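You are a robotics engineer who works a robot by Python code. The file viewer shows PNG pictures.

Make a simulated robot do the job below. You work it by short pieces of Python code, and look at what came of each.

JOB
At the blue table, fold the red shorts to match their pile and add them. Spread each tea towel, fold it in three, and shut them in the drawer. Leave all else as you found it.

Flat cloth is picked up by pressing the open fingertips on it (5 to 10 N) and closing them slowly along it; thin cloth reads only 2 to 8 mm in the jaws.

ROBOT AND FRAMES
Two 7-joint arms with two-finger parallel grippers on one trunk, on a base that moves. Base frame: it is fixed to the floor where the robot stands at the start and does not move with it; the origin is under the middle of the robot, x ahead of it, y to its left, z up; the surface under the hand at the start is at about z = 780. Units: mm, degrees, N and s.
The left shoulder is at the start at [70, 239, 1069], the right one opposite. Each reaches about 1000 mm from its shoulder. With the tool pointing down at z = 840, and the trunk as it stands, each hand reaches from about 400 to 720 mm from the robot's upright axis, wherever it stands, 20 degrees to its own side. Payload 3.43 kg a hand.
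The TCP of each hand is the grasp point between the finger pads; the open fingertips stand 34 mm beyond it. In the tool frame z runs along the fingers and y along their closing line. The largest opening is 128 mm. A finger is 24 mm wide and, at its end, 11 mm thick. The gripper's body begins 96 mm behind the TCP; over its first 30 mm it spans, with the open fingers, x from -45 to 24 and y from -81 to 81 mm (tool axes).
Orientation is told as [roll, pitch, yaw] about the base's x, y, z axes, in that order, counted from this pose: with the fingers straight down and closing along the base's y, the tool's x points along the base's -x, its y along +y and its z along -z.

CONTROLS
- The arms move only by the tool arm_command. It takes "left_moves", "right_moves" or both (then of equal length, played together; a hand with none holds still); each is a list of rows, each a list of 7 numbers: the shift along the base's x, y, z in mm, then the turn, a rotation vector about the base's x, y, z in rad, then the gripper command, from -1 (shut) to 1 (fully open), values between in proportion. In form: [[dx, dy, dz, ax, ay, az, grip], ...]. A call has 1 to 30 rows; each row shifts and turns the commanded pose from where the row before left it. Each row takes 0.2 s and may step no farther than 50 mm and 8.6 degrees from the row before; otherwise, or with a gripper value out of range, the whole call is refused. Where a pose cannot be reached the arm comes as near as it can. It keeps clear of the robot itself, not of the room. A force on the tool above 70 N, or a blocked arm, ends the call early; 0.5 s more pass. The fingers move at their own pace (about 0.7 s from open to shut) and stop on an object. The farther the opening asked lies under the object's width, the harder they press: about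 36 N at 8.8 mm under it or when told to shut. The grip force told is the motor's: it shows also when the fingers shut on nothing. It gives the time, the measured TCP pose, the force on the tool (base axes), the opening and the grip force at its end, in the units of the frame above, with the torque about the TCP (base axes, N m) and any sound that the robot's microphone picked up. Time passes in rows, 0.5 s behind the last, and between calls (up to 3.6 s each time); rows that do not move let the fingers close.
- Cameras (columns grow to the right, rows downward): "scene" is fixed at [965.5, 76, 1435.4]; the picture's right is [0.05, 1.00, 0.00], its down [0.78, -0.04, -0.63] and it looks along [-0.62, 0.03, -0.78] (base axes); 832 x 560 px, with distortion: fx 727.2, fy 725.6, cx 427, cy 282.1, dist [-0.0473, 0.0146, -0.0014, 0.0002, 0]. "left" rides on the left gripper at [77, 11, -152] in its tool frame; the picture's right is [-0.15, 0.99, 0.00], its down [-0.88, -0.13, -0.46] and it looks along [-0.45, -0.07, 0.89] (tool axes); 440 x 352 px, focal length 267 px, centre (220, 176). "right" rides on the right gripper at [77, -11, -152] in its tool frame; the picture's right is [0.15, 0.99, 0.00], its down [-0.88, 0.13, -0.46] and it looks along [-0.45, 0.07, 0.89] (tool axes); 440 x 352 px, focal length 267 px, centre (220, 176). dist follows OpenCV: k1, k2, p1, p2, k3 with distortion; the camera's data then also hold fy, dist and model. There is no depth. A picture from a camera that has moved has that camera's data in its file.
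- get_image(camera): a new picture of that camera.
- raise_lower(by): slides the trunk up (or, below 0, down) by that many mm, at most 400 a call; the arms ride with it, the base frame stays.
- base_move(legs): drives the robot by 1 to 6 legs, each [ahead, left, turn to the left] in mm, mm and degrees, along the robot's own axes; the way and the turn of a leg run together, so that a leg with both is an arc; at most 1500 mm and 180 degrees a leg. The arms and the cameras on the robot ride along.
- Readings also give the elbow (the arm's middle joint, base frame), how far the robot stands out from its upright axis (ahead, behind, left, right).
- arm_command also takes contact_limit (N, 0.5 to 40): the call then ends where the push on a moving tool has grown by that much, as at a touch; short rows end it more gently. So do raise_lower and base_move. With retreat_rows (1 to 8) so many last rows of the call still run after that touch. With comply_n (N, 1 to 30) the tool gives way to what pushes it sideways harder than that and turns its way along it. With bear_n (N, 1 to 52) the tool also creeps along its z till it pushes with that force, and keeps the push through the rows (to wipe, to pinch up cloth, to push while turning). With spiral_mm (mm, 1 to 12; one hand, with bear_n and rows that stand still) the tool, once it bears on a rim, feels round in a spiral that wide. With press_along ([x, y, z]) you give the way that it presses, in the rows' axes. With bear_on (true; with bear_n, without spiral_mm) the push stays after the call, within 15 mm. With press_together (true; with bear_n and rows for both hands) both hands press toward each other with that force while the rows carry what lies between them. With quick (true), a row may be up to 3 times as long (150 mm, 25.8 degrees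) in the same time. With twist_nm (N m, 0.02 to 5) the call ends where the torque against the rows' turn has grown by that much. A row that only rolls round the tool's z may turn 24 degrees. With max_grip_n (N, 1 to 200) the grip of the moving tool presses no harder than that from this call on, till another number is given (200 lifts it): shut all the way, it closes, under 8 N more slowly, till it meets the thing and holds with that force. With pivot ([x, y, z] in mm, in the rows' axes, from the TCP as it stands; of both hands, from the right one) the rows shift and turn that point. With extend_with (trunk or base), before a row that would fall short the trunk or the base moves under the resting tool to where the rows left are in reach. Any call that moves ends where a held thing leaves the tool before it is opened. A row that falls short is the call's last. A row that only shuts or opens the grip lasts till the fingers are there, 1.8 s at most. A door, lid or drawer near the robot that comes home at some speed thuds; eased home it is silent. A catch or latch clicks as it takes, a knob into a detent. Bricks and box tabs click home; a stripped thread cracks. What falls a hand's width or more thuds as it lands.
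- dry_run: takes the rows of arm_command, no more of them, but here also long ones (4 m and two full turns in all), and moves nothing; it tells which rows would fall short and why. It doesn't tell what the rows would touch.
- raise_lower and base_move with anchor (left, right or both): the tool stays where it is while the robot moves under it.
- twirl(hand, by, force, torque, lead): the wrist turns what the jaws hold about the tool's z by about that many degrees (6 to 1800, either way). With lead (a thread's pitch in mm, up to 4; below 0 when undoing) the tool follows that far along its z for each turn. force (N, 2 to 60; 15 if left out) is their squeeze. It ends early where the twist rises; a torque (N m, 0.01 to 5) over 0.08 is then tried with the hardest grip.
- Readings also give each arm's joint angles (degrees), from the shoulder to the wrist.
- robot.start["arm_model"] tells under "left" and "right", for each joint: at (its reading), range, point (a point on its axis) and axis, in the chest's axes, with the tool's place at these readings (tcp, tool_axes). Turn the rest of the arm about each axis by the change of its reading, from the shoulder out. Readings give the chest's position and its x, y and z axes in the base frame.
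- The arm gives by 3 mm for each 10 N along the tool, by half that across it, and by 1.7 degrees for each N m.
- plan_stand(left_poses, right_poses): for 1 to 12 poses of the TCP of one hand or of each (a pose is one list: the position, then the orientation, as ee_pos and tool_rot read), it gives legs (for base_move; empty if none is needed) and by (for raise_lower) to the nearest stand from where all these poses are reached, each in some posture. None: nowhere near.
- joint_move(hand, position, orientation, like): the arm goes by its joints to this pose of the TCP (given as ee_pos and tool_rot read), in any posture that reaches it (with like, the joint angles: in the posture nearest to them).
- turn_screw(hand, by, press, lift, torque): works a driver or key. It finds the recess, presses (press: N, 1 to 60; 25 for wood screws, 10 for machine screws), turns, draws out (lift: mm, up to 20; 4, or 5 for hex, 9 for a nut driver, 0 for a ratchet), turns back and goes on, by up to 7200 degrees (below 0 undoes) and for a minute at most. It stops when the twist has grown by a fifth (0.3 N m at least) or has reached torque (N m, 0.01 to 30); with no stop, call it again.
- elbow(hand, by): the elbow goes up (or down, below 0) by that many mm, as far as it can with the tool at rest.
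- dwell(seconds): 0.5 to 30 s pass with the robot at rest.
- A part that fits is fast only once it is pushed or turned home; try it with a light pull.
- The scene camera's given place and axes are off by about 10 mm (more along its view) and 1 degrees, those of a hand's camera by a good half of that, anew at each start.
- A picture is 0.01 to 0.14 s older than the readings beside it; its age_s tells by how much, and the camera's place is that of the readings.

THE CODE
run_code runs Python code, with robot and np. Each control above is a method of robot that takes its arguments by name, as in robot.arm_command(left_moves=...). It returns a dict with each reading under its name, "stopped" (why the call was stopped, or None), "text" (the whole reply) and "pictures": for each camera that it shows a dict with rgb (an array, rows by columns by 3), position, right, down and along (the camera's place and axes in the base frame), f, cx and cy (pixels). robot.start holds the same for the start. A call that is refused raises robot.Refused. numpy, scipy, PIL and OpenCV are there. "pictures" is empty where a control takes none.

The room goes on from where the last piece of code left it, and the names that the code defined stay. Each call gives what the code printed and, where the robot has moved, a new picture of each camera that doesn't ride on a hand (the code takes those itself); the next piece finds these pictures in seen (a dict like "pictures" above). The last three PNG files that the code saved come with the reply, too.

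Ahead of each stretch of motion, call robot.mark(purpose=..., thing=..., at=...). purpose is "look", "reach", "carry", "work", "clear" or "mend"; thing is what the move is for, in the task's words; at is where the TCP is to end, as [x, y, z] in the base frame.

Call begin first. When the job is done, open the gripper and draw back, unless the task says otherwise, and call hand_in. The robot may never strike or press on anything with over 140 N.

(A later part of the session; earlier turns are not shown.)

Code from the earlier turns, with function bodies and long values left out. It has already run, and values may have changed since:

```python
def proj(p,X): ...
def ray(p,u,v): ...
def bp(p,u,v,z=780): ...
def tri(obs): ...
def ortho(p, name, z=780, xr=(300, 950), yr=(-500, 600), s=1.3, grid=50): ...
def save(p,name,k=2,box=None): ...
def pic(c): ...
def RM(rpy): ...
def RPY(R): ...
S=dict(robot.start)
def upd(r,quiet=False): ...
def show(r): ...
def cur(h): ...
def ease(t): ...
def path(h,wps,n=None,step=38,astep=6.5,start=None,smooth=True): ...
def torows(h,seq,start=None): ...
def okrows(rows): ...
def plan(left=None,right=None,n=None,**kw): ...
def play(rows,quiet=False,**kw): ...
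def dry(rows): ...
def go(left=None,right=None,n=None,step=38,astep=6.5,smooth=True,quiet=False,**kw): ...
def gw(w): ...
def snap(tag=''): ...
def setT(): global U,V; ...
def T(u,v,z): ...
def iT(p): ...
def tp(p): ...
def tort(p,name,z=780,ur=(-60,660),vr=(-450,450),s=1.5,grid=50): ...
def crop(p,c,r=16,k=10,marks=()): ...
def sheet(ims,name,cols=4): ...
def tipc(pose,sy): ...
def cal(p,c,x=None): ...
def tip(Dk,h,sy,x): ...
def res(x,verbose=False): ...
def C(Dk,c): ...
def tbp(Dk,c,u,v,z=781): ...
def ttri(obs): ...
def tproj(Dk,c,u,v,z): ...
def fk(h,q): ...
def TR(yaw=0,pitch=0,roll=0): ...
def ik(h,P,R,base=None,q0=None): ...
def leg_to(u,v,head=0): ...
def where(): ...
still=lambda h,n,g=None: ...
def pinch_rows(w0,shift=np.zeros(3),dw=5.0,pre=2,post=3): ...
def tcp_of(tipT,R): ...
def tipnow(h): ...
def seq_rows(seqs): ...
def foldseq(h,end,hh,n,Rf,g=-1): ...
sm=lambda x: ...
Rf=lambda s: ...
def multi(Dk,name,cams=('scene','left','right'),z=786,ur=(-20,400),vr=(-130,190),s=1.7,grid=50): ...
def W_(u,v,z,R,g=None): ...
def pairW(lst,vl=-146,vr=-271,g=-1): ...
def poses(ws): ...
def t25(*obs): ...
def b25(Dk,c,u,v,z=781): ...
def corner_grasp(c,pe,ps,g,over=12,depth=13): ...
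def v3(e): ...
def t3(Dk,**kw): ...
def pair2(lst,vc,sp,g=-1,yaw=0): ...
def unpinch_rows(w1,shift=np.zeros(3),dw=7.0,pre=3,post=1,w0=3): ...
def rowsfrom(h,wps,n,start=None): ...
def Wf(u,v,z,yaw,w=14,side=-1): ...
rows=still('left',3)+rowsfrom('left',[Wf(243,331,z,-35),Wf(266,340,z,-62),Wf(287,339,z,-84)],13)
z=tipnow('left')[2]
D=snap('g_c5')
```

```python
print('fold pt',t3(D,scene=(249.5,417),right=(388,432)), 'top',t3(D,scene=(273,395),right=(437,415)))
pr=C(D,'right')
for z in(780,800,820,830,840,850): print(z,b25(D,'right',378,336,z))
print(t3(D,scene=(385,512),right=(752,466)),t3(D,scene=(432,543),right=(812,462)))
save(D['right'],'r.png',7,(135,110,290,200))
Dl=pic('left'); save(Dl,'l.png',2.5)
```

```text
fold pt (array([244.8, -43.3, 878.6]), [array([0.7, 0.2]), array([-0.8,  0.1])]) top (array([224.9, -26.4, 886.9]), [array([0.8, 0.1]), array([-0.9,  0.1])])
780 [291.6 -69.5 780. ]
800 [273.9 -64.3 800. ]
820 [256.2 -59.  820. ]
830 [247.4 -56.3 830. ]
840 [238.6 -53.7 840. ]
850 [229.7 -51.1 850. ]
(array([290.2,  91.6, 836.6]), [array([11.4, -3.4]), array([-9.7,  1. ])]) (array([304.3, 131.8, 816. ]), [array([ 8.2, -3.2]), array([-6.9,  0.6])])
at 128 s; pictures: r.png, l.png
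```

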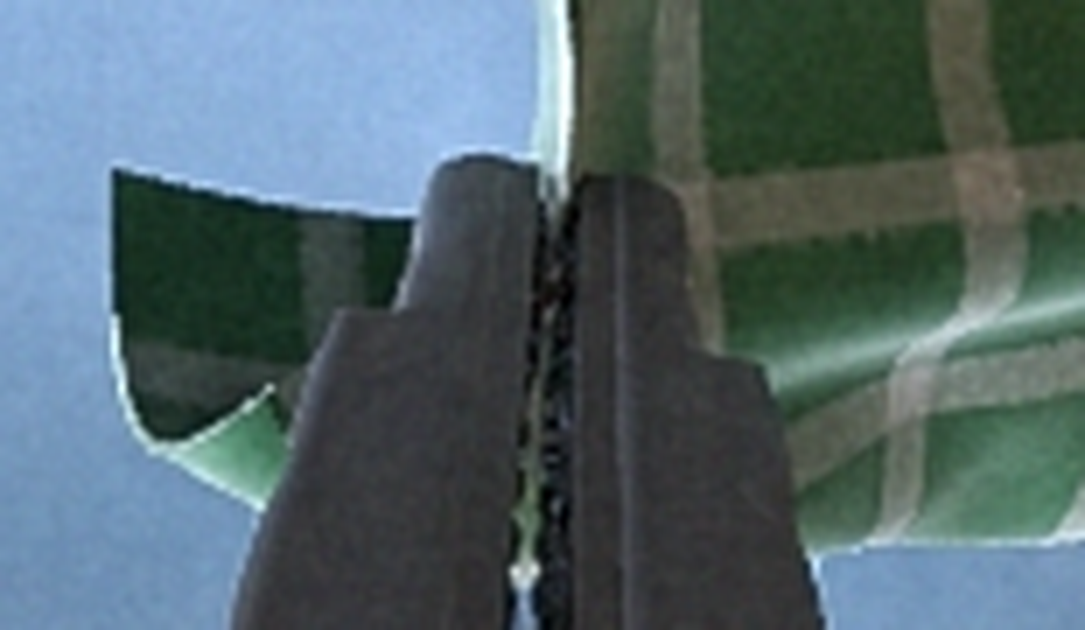

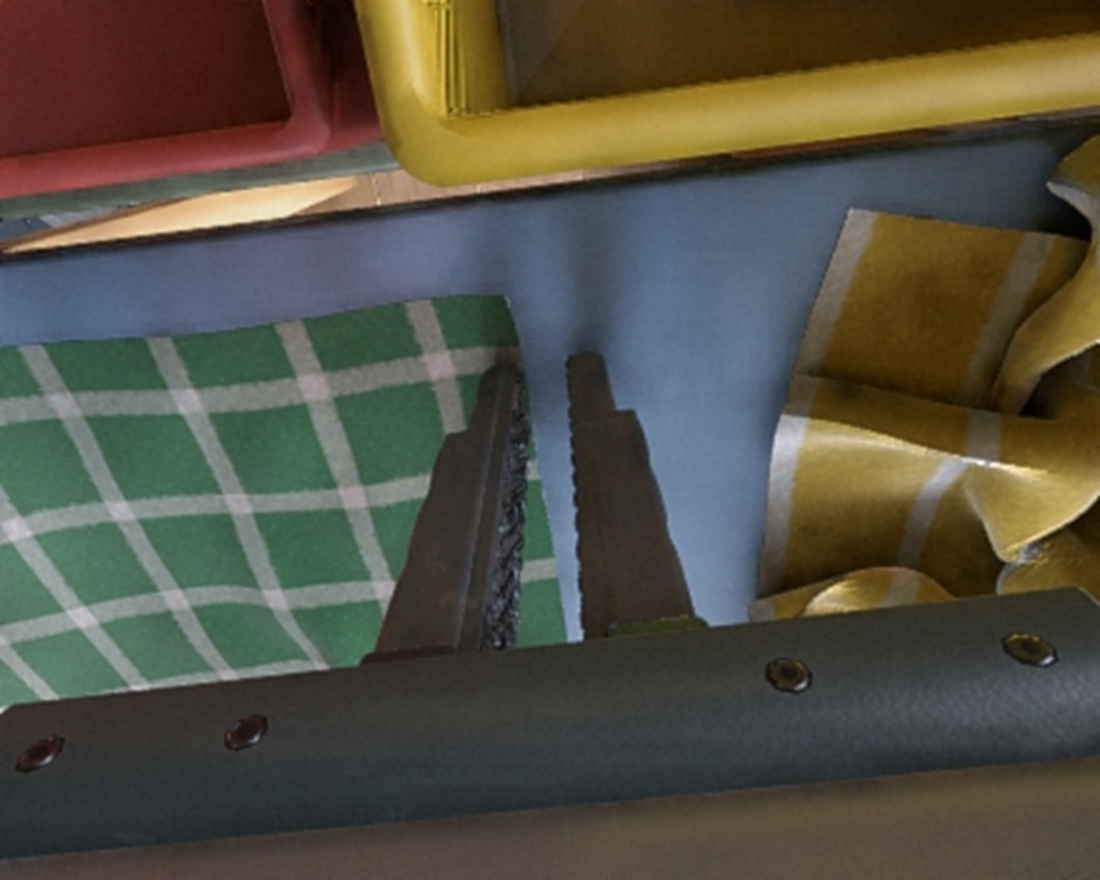

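```python
rows=plan(right=[W_(240,0,882,TR(0,46),-1),W_(230,-8,835,TR(0,50)),W_(205,-12,803,TR(0,42))],step=15,astep=5)
r=dry(rows)
if 'every row' in r['text']:
    play(rows); where()
    D=snap('g_c6'); save(D['right'],'r.png',2.5); save(D['scene'],'a.png',3,(160,280,700,560))
```

```text
11 rows: every row is in reach
t 130.9 stopped: None
left [822.7 305.1 815.5] [ 0.000e+00 -1.000e-01 -1.001e+02] F [-0.7 -0.2  4.2] w 13.7 gf 0.4 q [ 74.  32. -96.  85.  77. -75. -33.] el [663.0, 591.0, 1148.0]
right [611.4 -13.8 827.3] [ -0.3 -42.  -11.7] F [ 1.   1.2 -0.2] w 2.3 gf 35.9 q [  58.   40. -103.  132.    7.  -91.  100.] el [405.0, -309.0, 1064.0]
  > right joints allow a turn about the tool's z of: [170.0, -310.0]
base [-323.8  149.6] 0.3 chest z 1254.8 ('left', array([324.8, 343.2, 815.5]), 'el', array([ 110.,  591., 1148.])) ('right', array([182.5, -12. , 827.3]), 'el', array([  40., -343., 1064.]))
at 131 s; pictures: scene, r.png, a.png
```

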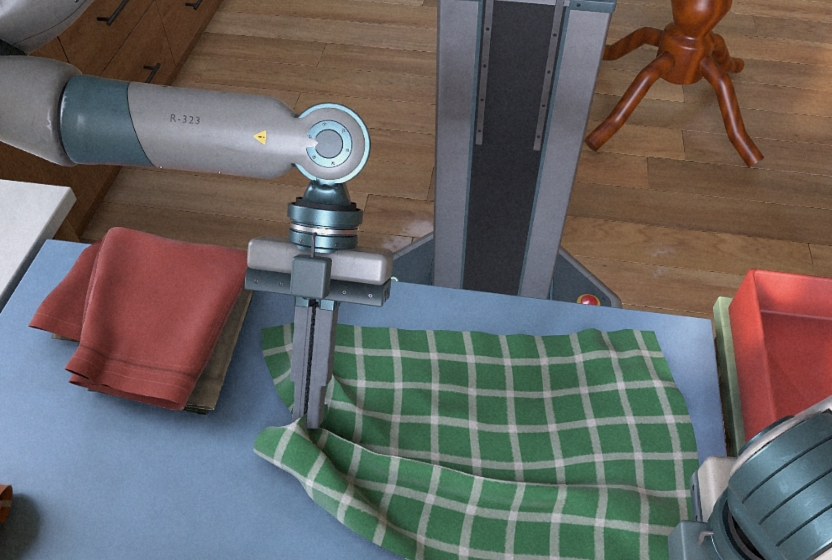

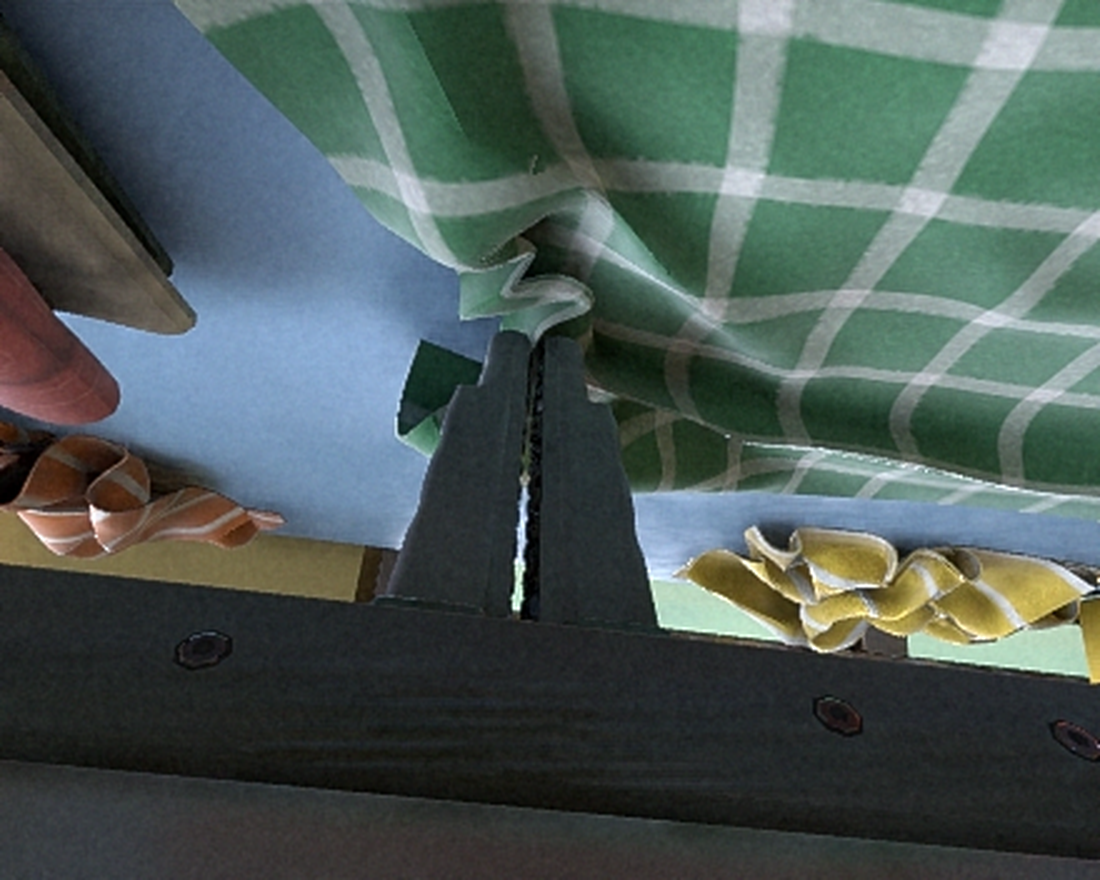

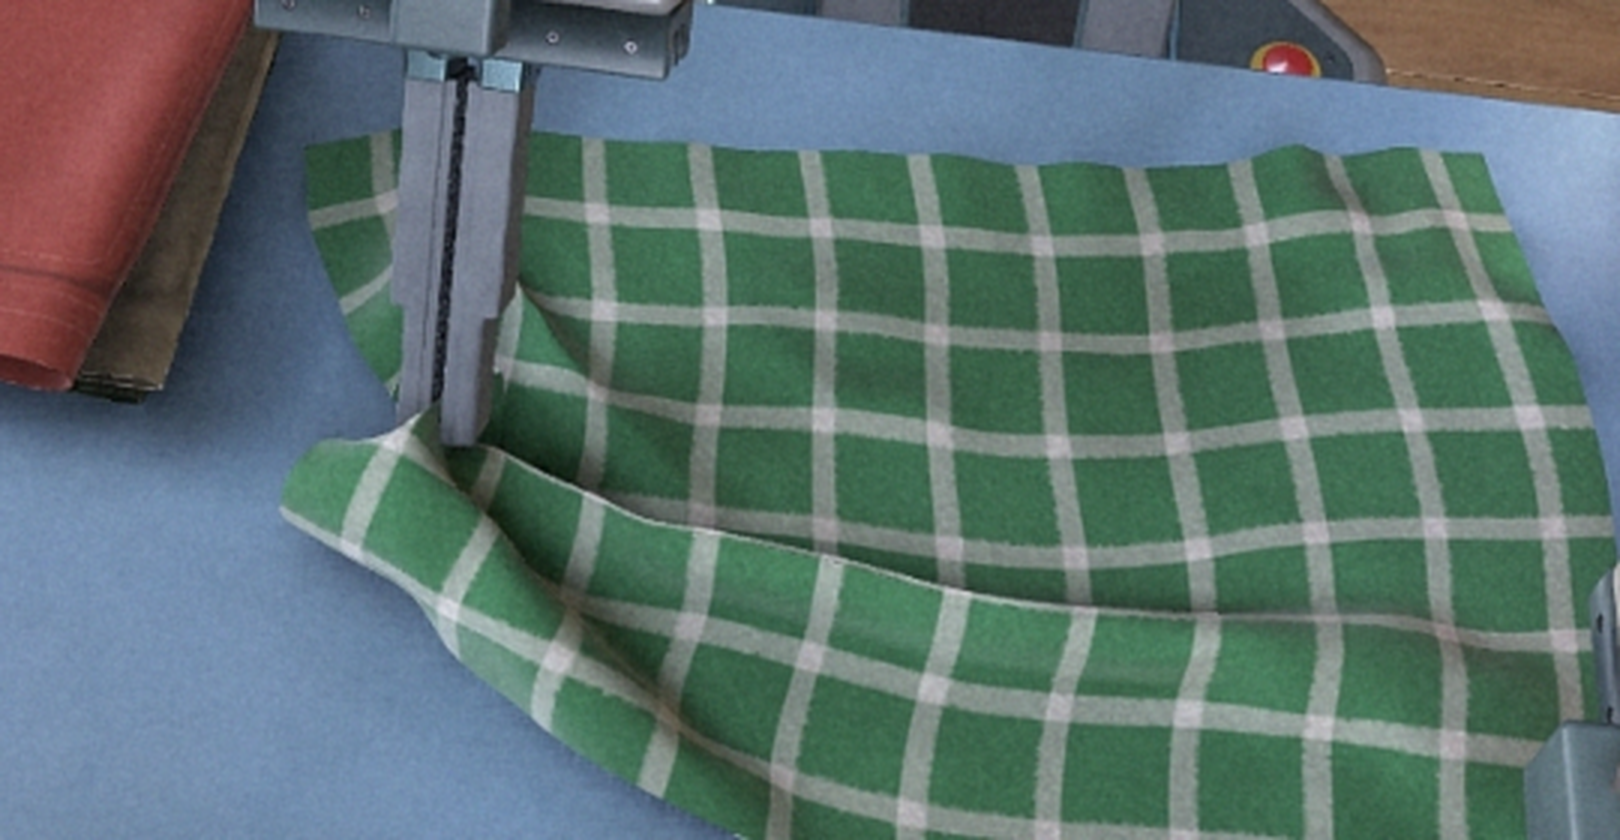

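```python
print('fold pt',t3(D,scene=(254,451),right=(398,434)))
for z in(780,785,790,800): print(z,b25(D,'right',420,340,z))
tort(C(D,'scene'),'a.png',z=781,ur=(-40,360),vr=(-130,420),s=2)
```

```text
fold pt (array([246. , -53.3, 810.8]), [array([-0.8, -0.3]), array([ 0.9, -0.1])])
780 [235.3 -51.  780. ]
785 [226.1 -49.4 785. ]
790 [216.9 -47.8 790. ]
800 [198.5 -44.6 800. ]
at 131 s; pictures: a.png
```

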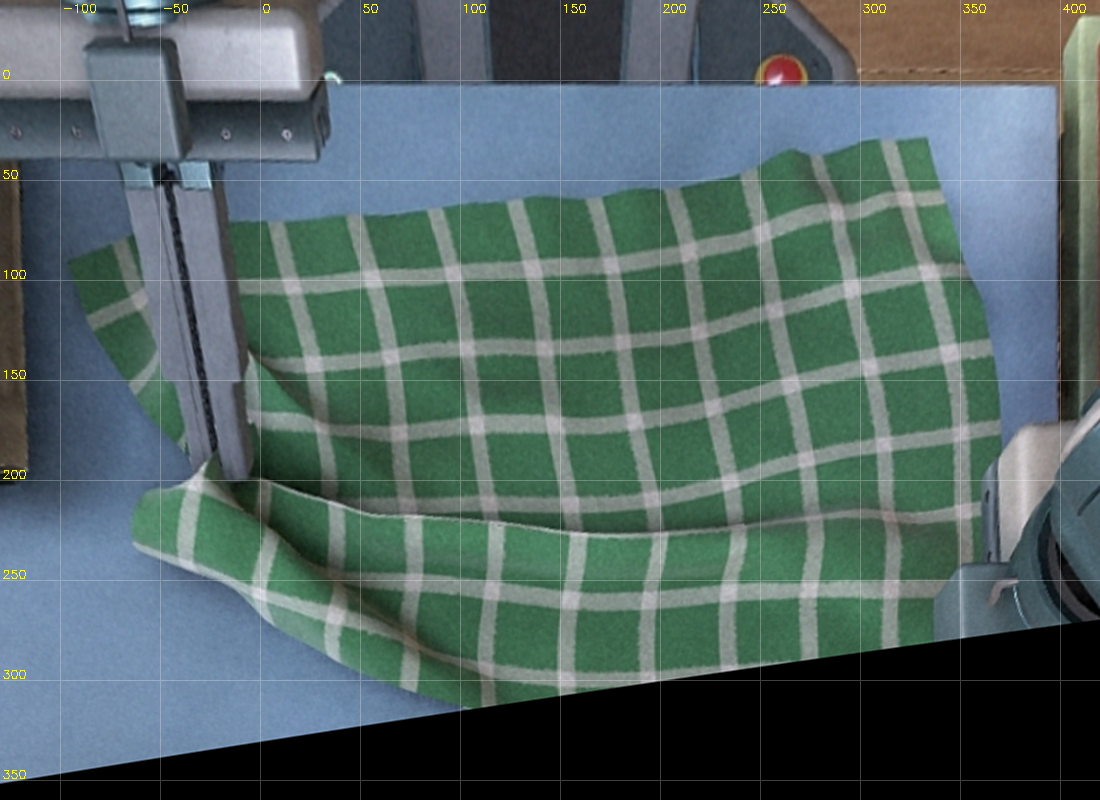

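```python
rows=plan(right=[W_(180,-14,800,TR(0,46),-1),W_(168,-15,791,TR(0,25))],step=10,astep=5)
r=dry(rows)
if 'every row' in r['text']:
    play(rows); where()
    D=snap('g_c7'); save(D['right'],'r.png',2.5); tort(C(D,'scene'),'a.png',z=781,ur=(-40,360),vr=(-130,420),s=2)
```

```text
7 rows: every row is in reach
t 132.8 stopped: None
left [822.7 305.  815.5] [ 0.000e+00 -1.000e-01 -1.001e+02] F [-0.8 -0.1  4.2] w 13.7 gf 0.7 q [ 74.  32. -96.  85.  77. -75. -33.] el [663.0, 591.0, 1148.0]
right [582.2 -10.9 821.8] [  0.3 -25.3 -12. ] F [1.5 0.8 1.2] w 2.3 gf 36.2 q [ 61.  42. -98. 132.  30. -87.  96.] el [410.0, -317.0, 1085.0]
  > right joints allow a turn about the tool's z of: [170.0, -300.0]
base [-323.8  149.6] 0.3 chest z 1255.1 ('left', array([324.8, 343.1, 815.5]), 'el', array([ 110.,  591., 1148.])) ('right', array([153.4, -15. , 821.8]), 'el', array([  47., -350., 1085.]))
at 133 s; pictures: scene, r.png, a.png
```

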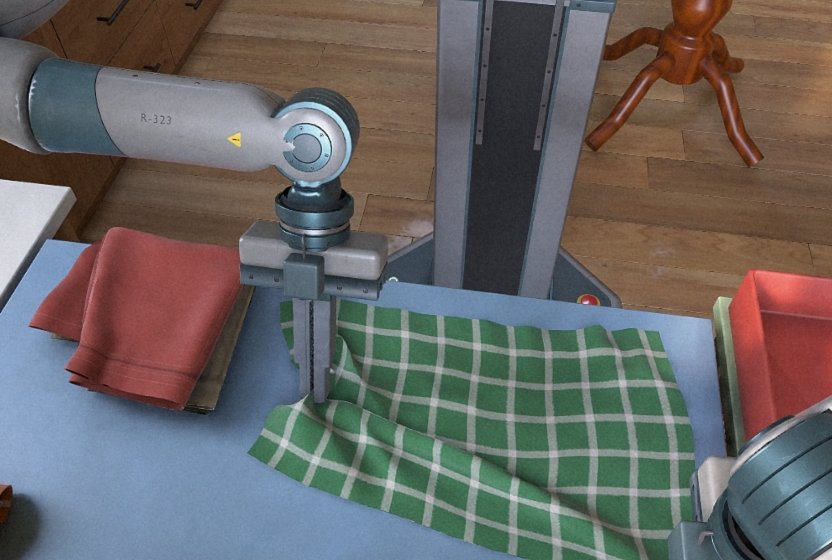

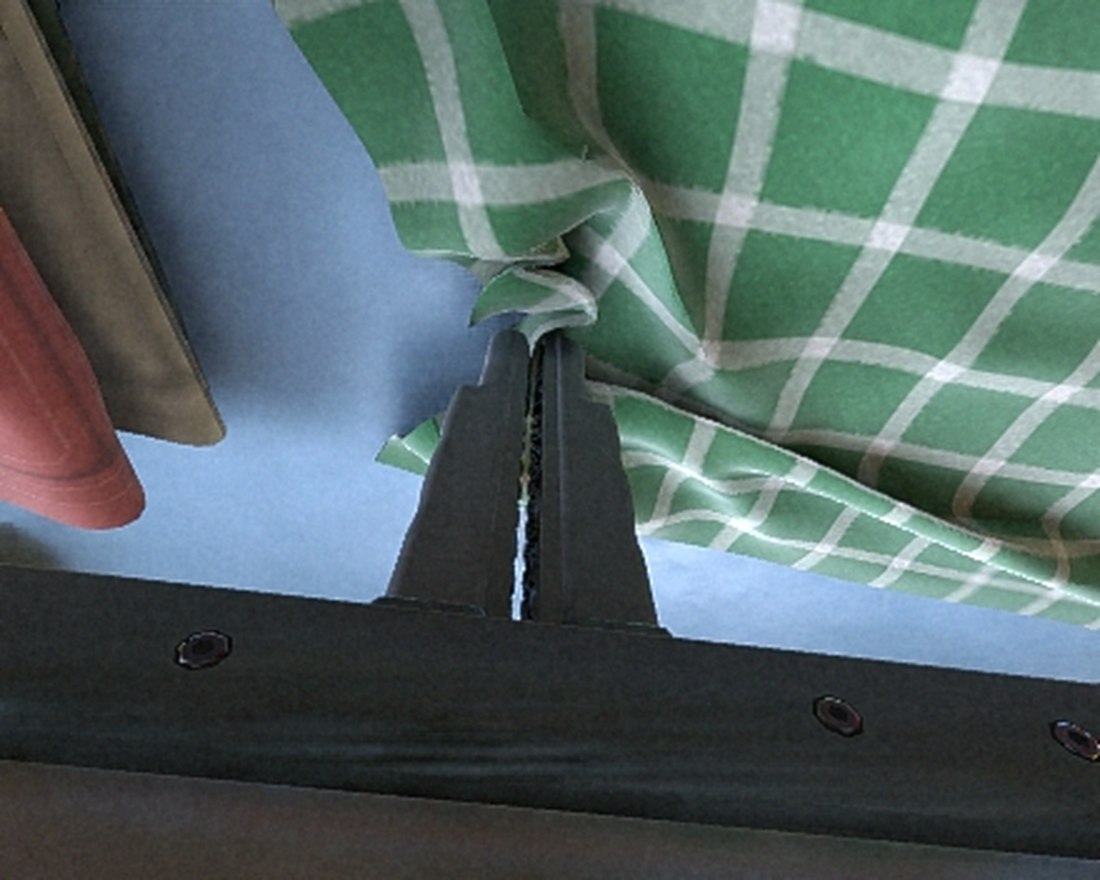

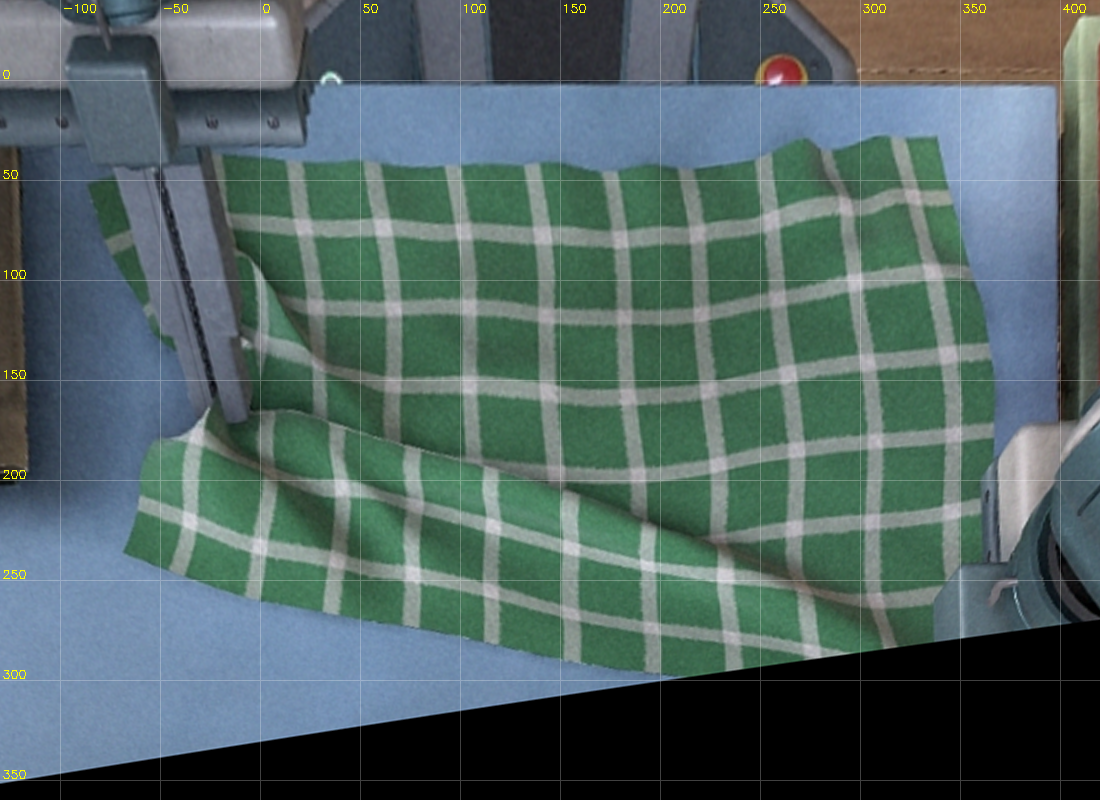

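```python
go(right=[W_(172,-15,784,TR(0,0),-1)],n=5,quiet=True)
r=play({'right':unpinch_rows(44,-21*V,pre=2)},bear_n=4,quiet=True)
go(right=[W_(174,-37,803,TR(0),gw(44)),W_(215,-33,815,TR(-4),gw(44))],n=4); where()
D=snap('g_c8'); save(D['right'],'r.png',2.5); multi(D,'a.png',cams=('scene','right'),z=781,ur=(0,360),vr=(-130,170),s=2.4)
```

```text
t 137.4 stopped: None
left [822.7 305.  815.6] [-1.000e-01 -1.000e-01 -1.001e+02] F [-0.8 -0.4  3.8] w 13.7 gf 0.7 q [ 74.  32. -96.  86.  77. -75. -33.] el [663.0, 592.0, 1148.0]
right [638.5 -42.3 847.6] [  0.    0.2 -15.8] F [0.4 0.5 0.3] w 43.9 gf 0.0 q [ 70.  40. -90. 111.  71. -83.  76.] el [442.0, -315.0, 1137.0]
  > right joints allow a turn about the tool's z of: [100.0, -250.0]
base [-323.8  149.6] 0.3 chest z 1254.9 ('left', array([324.8, 343.1, 815.6]), 'el', array([ 110.,  592., 1148.])) ('right', array([214.9, -34.4, 847.6]), 'el', array([  78., -341., 1137.]))
at 137 s; pictures: scene, r.png, a.png
```

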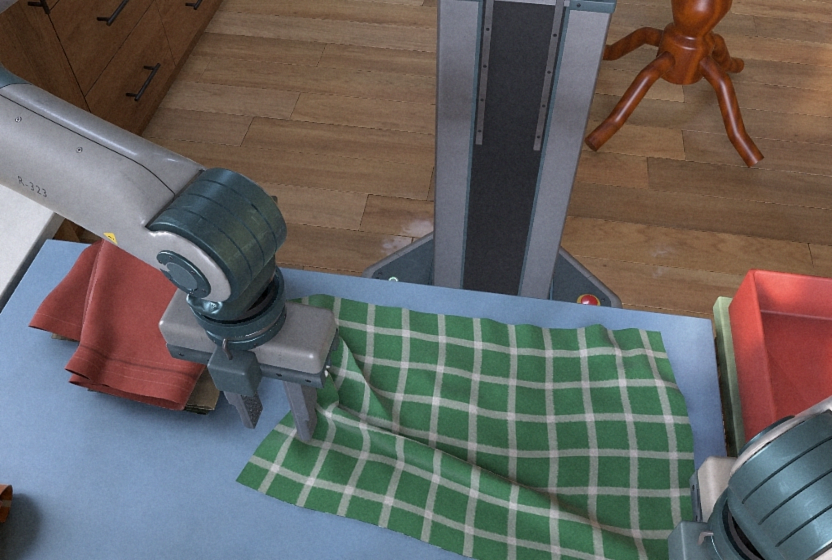

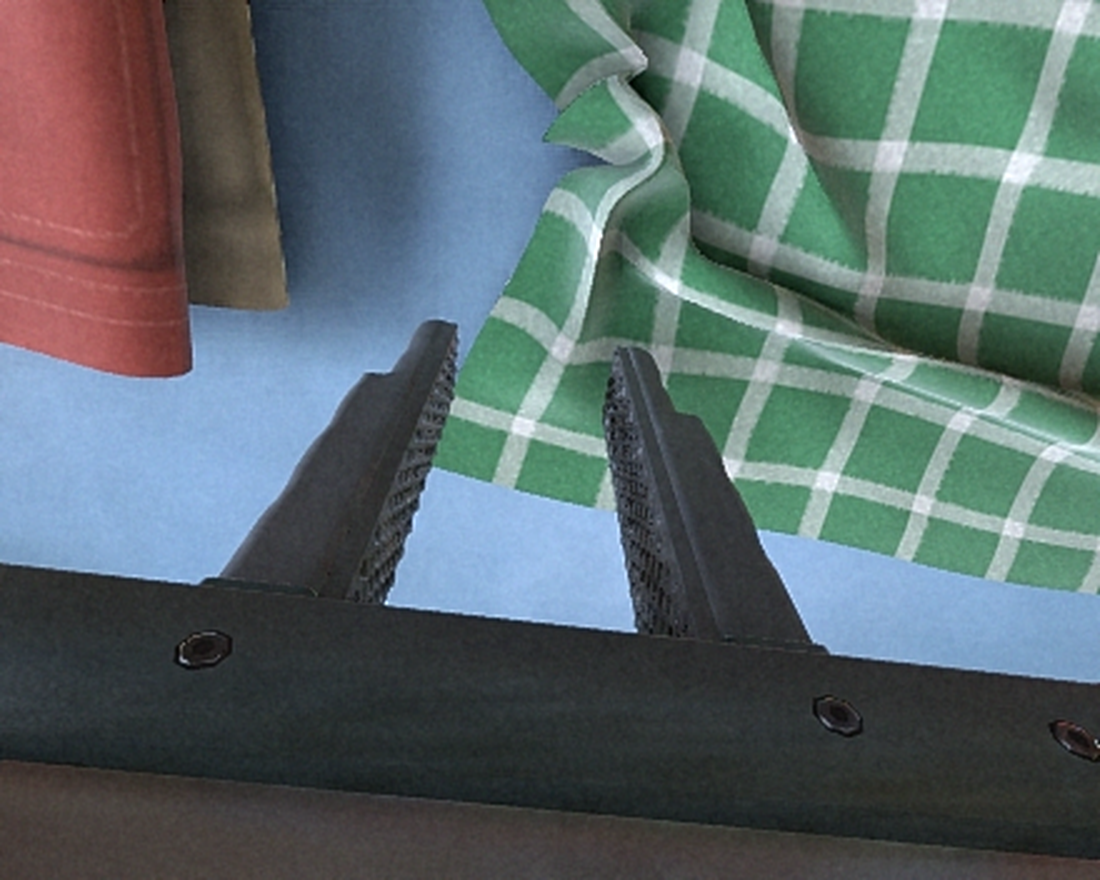

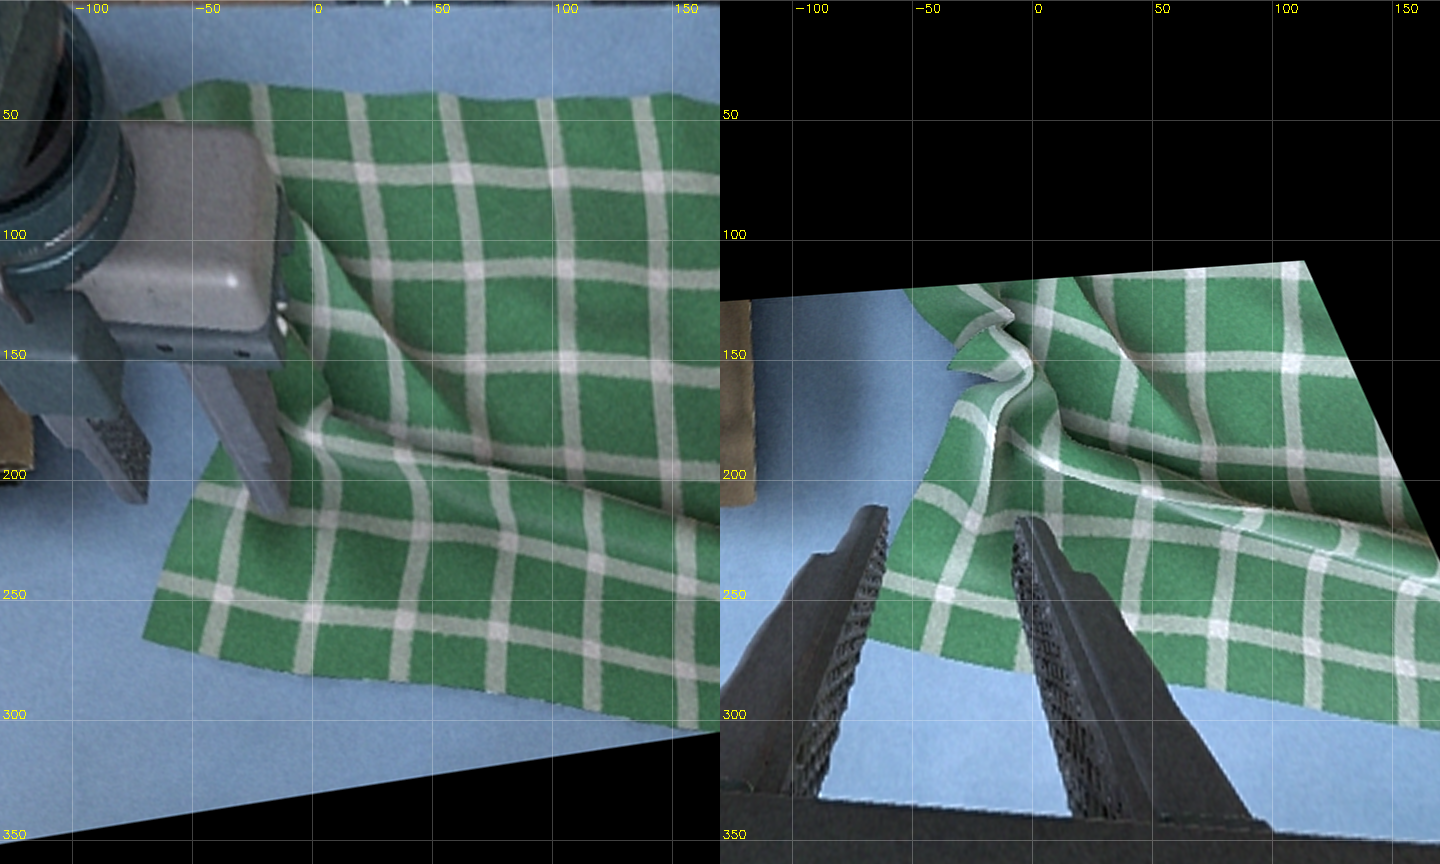

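```python
robot.mark(purpose='work',thing='green tea towel',at=list(T(325,-22,816)))
go(right=[W_(252,-32,800,TR(-13),gw(44)),W_(258,-32,783,TR(-14))],n=4,quiet=True)
z=tipnow('right')[2]
r=play({'right':still('right',3)+rowsfrom('right',[W_(326,-25,z,TR(4),gw(44))],9)},bear_n=4); where()
D=snap('g_c9'); save(D['right'],'r.png',2.5); tort(C(D,'scene'),'a.png',z=781,ur=(-40,360),vr=(-130,420),s=2)
```

```text
t 142.6 stopped: None
left [822.7 305.1 815.6] [ 0.000e+00 -1.000e-01 -1.001e+02] F [-0.7 -0.3  3.7] w 13.7 gf 0.6 q [ 74.  32. -96.  86.  77. -75. -33.] el [663.0, 592.0, 1148.0]
right [749.5 -55.7 816.3] [ 0.2  0.2 -7.7] F [-0.5  0.9  3.4] w 43.9 gf 0.0 q [ 71.  31. -90.  85.  74. -79.  52.] el [489.0, -262.9, 1129.0]
  > right joints allow a turn about the tool's z of: [120.0, -220.0]
base [-323.8  149.6] 0.3 chest z 1254.9 ('left', array([324.8, 343.2, 815.6]), 'el', array([ 110.,  592., 1148.])) ('right', array([326.3, -25. , 816.3]), 'el', array([ 113., -281., 1129.]))
at 143 s; pictures: scene, r.png, a.png
```

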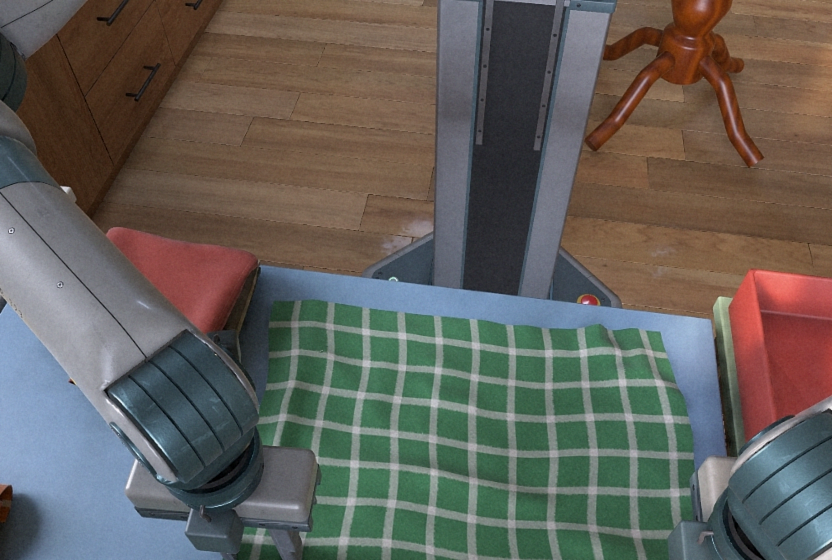

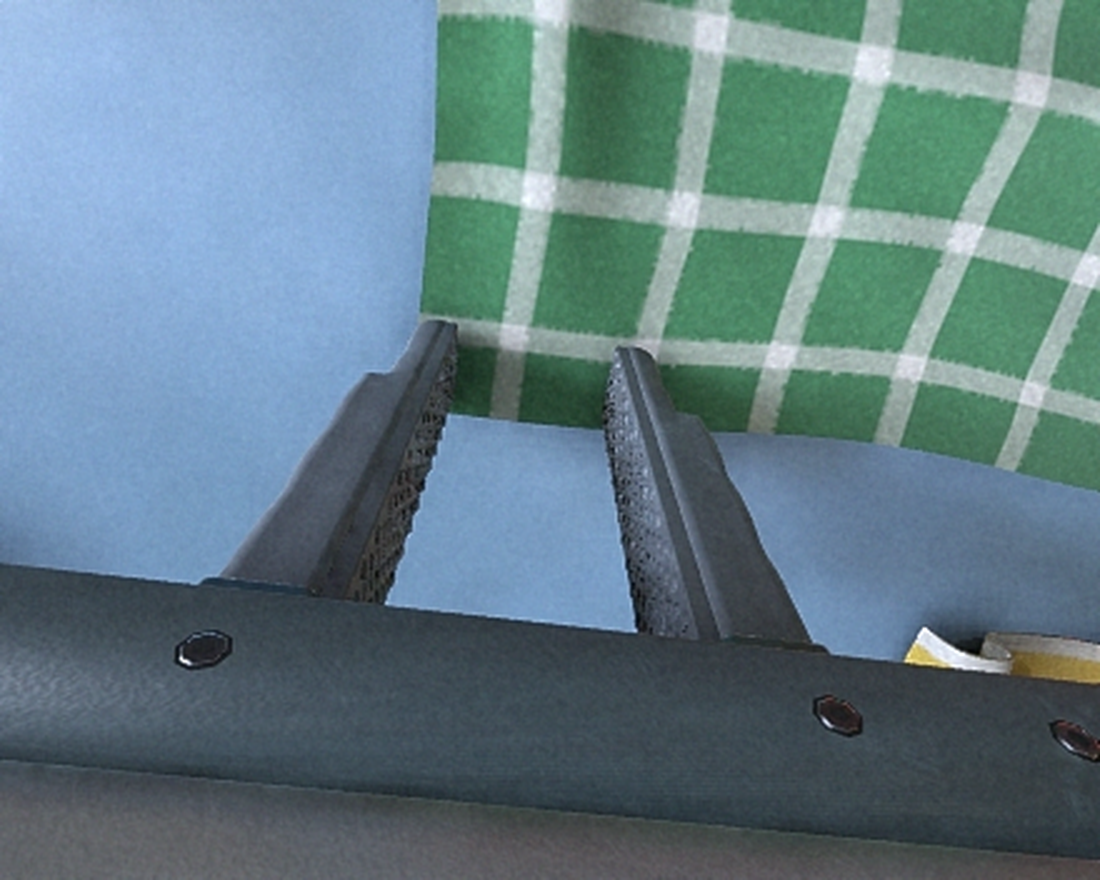

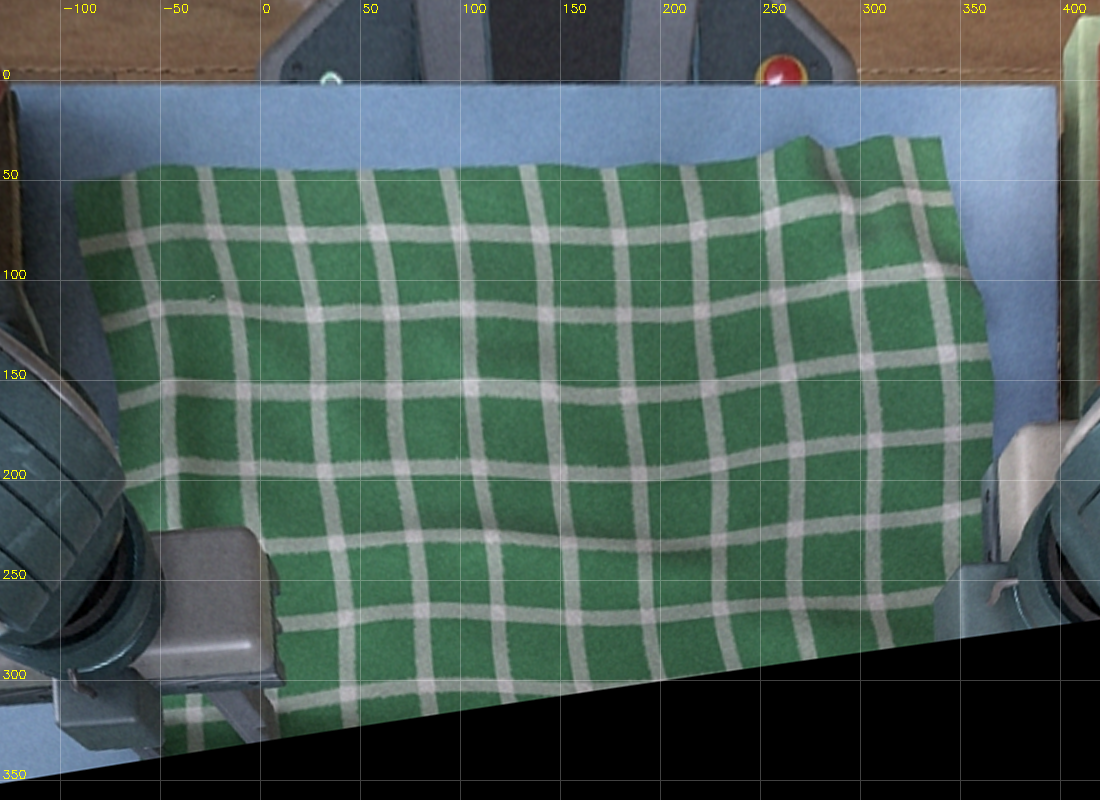

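```python
robot.mark(purpose='reach',thing='green tea towel',at=list(T(307,228,816)))
rows=plan(left=[W_(322,342,815,TR(-86),gw(20)),W_(170,300,850,TR(-40),gw(40)),W_(60,203,830,TR(2),gw(46)),W_(56,198,805,TR(4.4),gw(46))],
          right=[W_(326,-24,812,TR(4),gw(44)),W_(322,60,845,TR(4),gw(46)),W_(310,215,830,TR(4.4),gw(46)),W_(307,228,805,TR(4.4),gw(46))],astep=7)
r=dry(rows)
if 'every row' in r['text']:
    play(rows); where()
    D=snap('g_f0'); multi(D,'a.png',cams=('left','right'),z=781,ur=(0,360),vr=(40,400),s=2); tort(C(D,'scene'),'b.png',z=781,ur=(-40,360),vr=(-130,420),s=2)
```

```text
15 rows: every row is in reach
t 146.2 stopped: None
left [530.  218.4 837.4] [ 0.2  0.3 -7.1] F [0.2 0.  0.3] w 46.5 gf 0.1 q [ 62.  24. -93. 128.  61. -95. 108.] el [644.0, 535.0, 1062.0]
right [782.  196.8 837.7] [-0.5 -0.2 -7.2] F [0.7 0.4 1.1] w 46.9 gf 0.0 q [ 72.   2. -90.  71.  73. -84.  66.] el [576.0, -68.0, 1125.0]
  > left joints allow a turn about the tool's z of: [310.0, -70.0]
  > right joints allow a turn about the tool's z of: [110.0, -230.0]
base [-323.8  149.6] 0.3 chest z 1255.0 ('left', array([ 55.7, 198.9, 837.4]), 'el', array([ 103.,  532., 1062.])) ('right', array([306.9, 228.9, 837.7]), 'el', array([ 159.,  -72., 1125.]))
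at 146 s; pictures: scene, a.png, b.png
```

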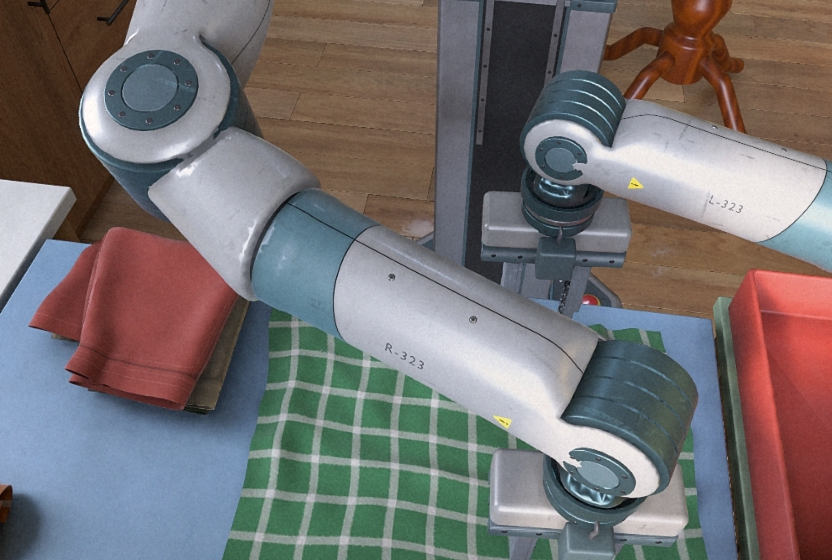

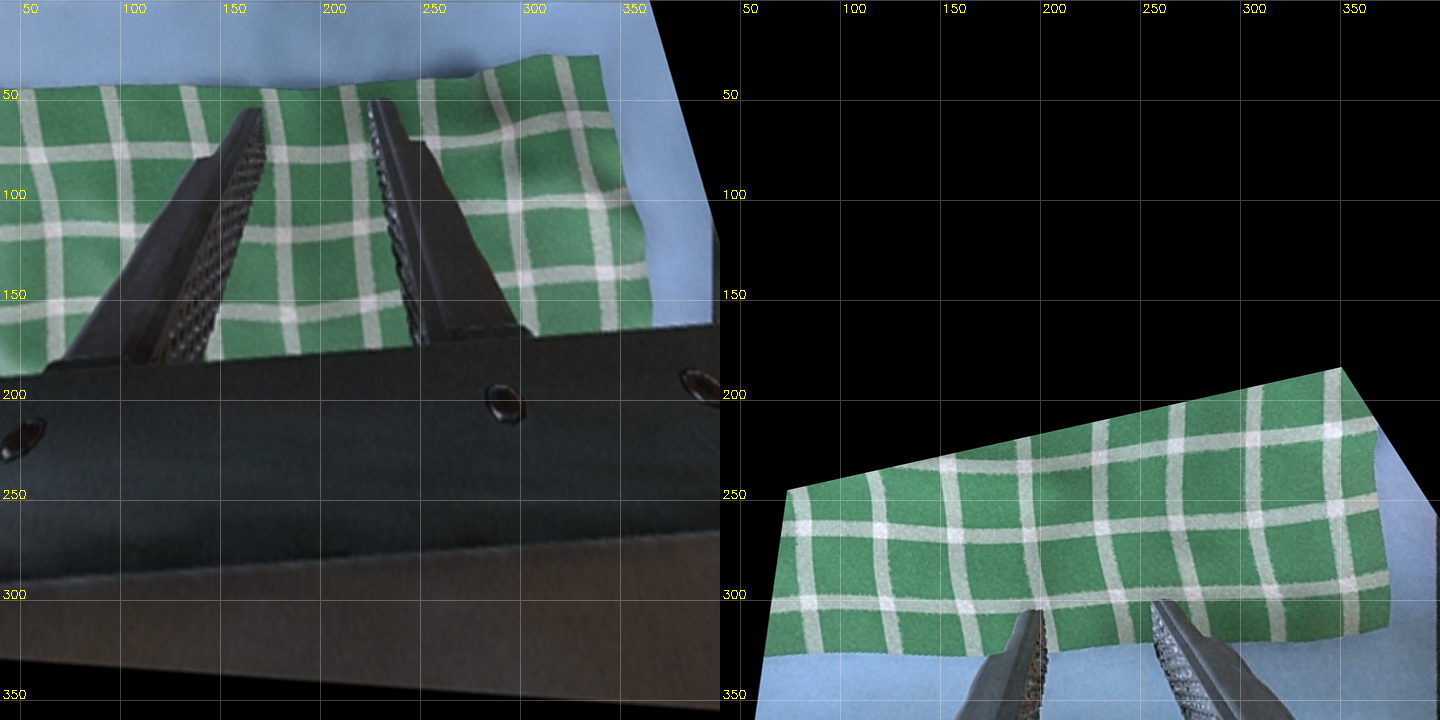

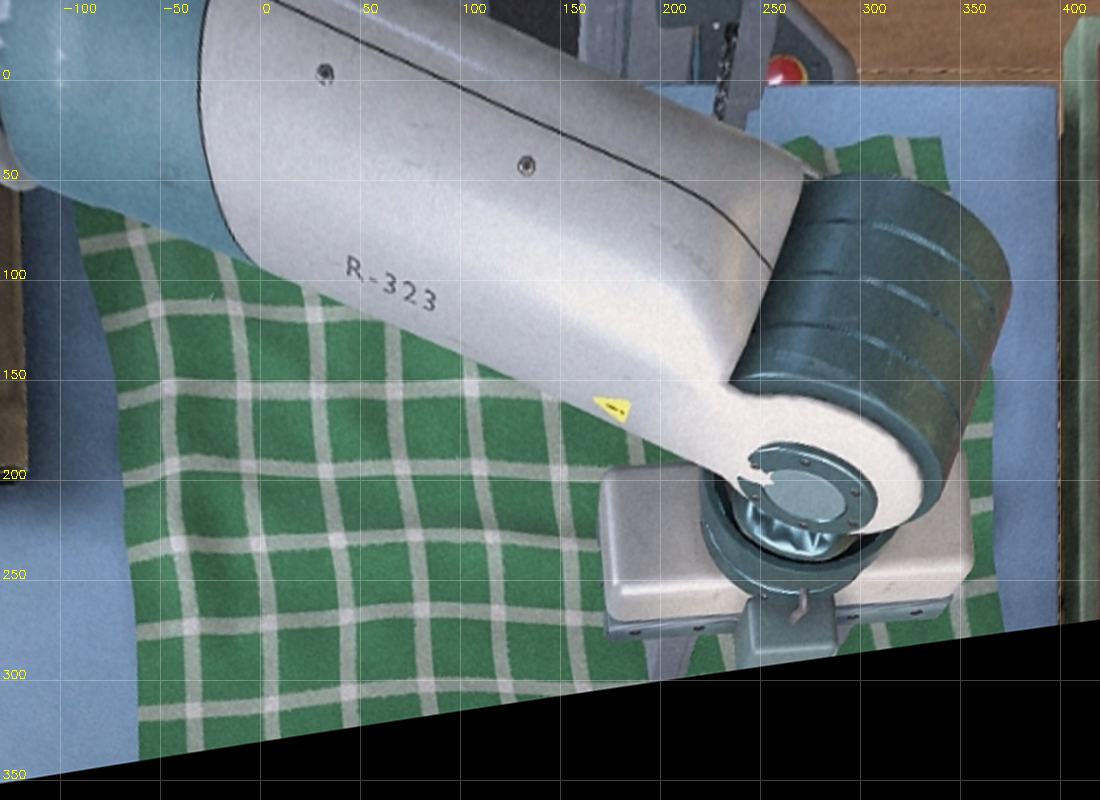

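```python
go(left=[W_(66,198,783.5,TR(4.4),gw(46))],right=[W_(303,228,784,TR(4.4),gw(46))],n=3,quiet=True)
robot.mark(purpose='work',thing='green tea towel',at=list(T(66,-69,830)))
e=v3([np.sin(np.radians(4.4)),-np.cos(np.radians(4.4))])
r=play({'left':pinch_rows(46,20*e,pre=4,post=3),'right':pinch_rows(46,20*e,pre=4,post=3)},bear_n=7); where()
D=snap('g_f1'); save(D['left'],'l.png',2); save(D['right'],'r.png',2)
Rf=lambda s:TR(4.4,0,32*sm((s-0.4)/0.55))
rowsZ=seq_rows({'left':foldseq('left',(76,-66,796),100,20,Rf),'right':foldseq('right',(315,-39,796),100,20,Rf)})
r=dry(rowsZ)
```

```text
t 150.5 stopped: None
left [537.2 195.6 815.5] [ 0.  -0.1 -7.3] F [0.2 2.3 6.8] w 2.3 gf 36.1 q [ 60.  21. -93. 123.  59. -94. 106.] el [640.0, 516.0, 1049.0]
right [776.1 177.8 816.3] [ 0.4 -0.1 -7.4] F [-0.2  1.7  7.2] w 2.5 gf 36.2 q [ 70.   5. -90.  72.  72. -82.  65.] el [567.0, -87.0, 1110.0]
  > left joints allow a turn about the tool's z of: [310.0, -80.0]
  > right joints allow a turn about the tool's z of: [140.0, -230.0]
base [-323.8  149.6] 0.3 chest z 1255.0 ('left', array([ 67.4, 178. , 815.5]), 'el', array([ 103.,  513., 1049.])) ('right', array([305. , 209.1, 816.3]), 'el', array([ 154.,  -93., 1110.]))
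20 rows: left hand would fall short: row 15, 16, 17, 18, 19, 20 (row 15: the arm would meet the robot's body; short by 9.0 mm and 2.0 degrees; no clear posture reaches the last pose from here; it does with the base 0.0 mm ahead and -100.0 to the left; with extend_with the robot looks for a place from which the rows are in reach)
at 151 s; pictures: scene, l.png, r.png
```

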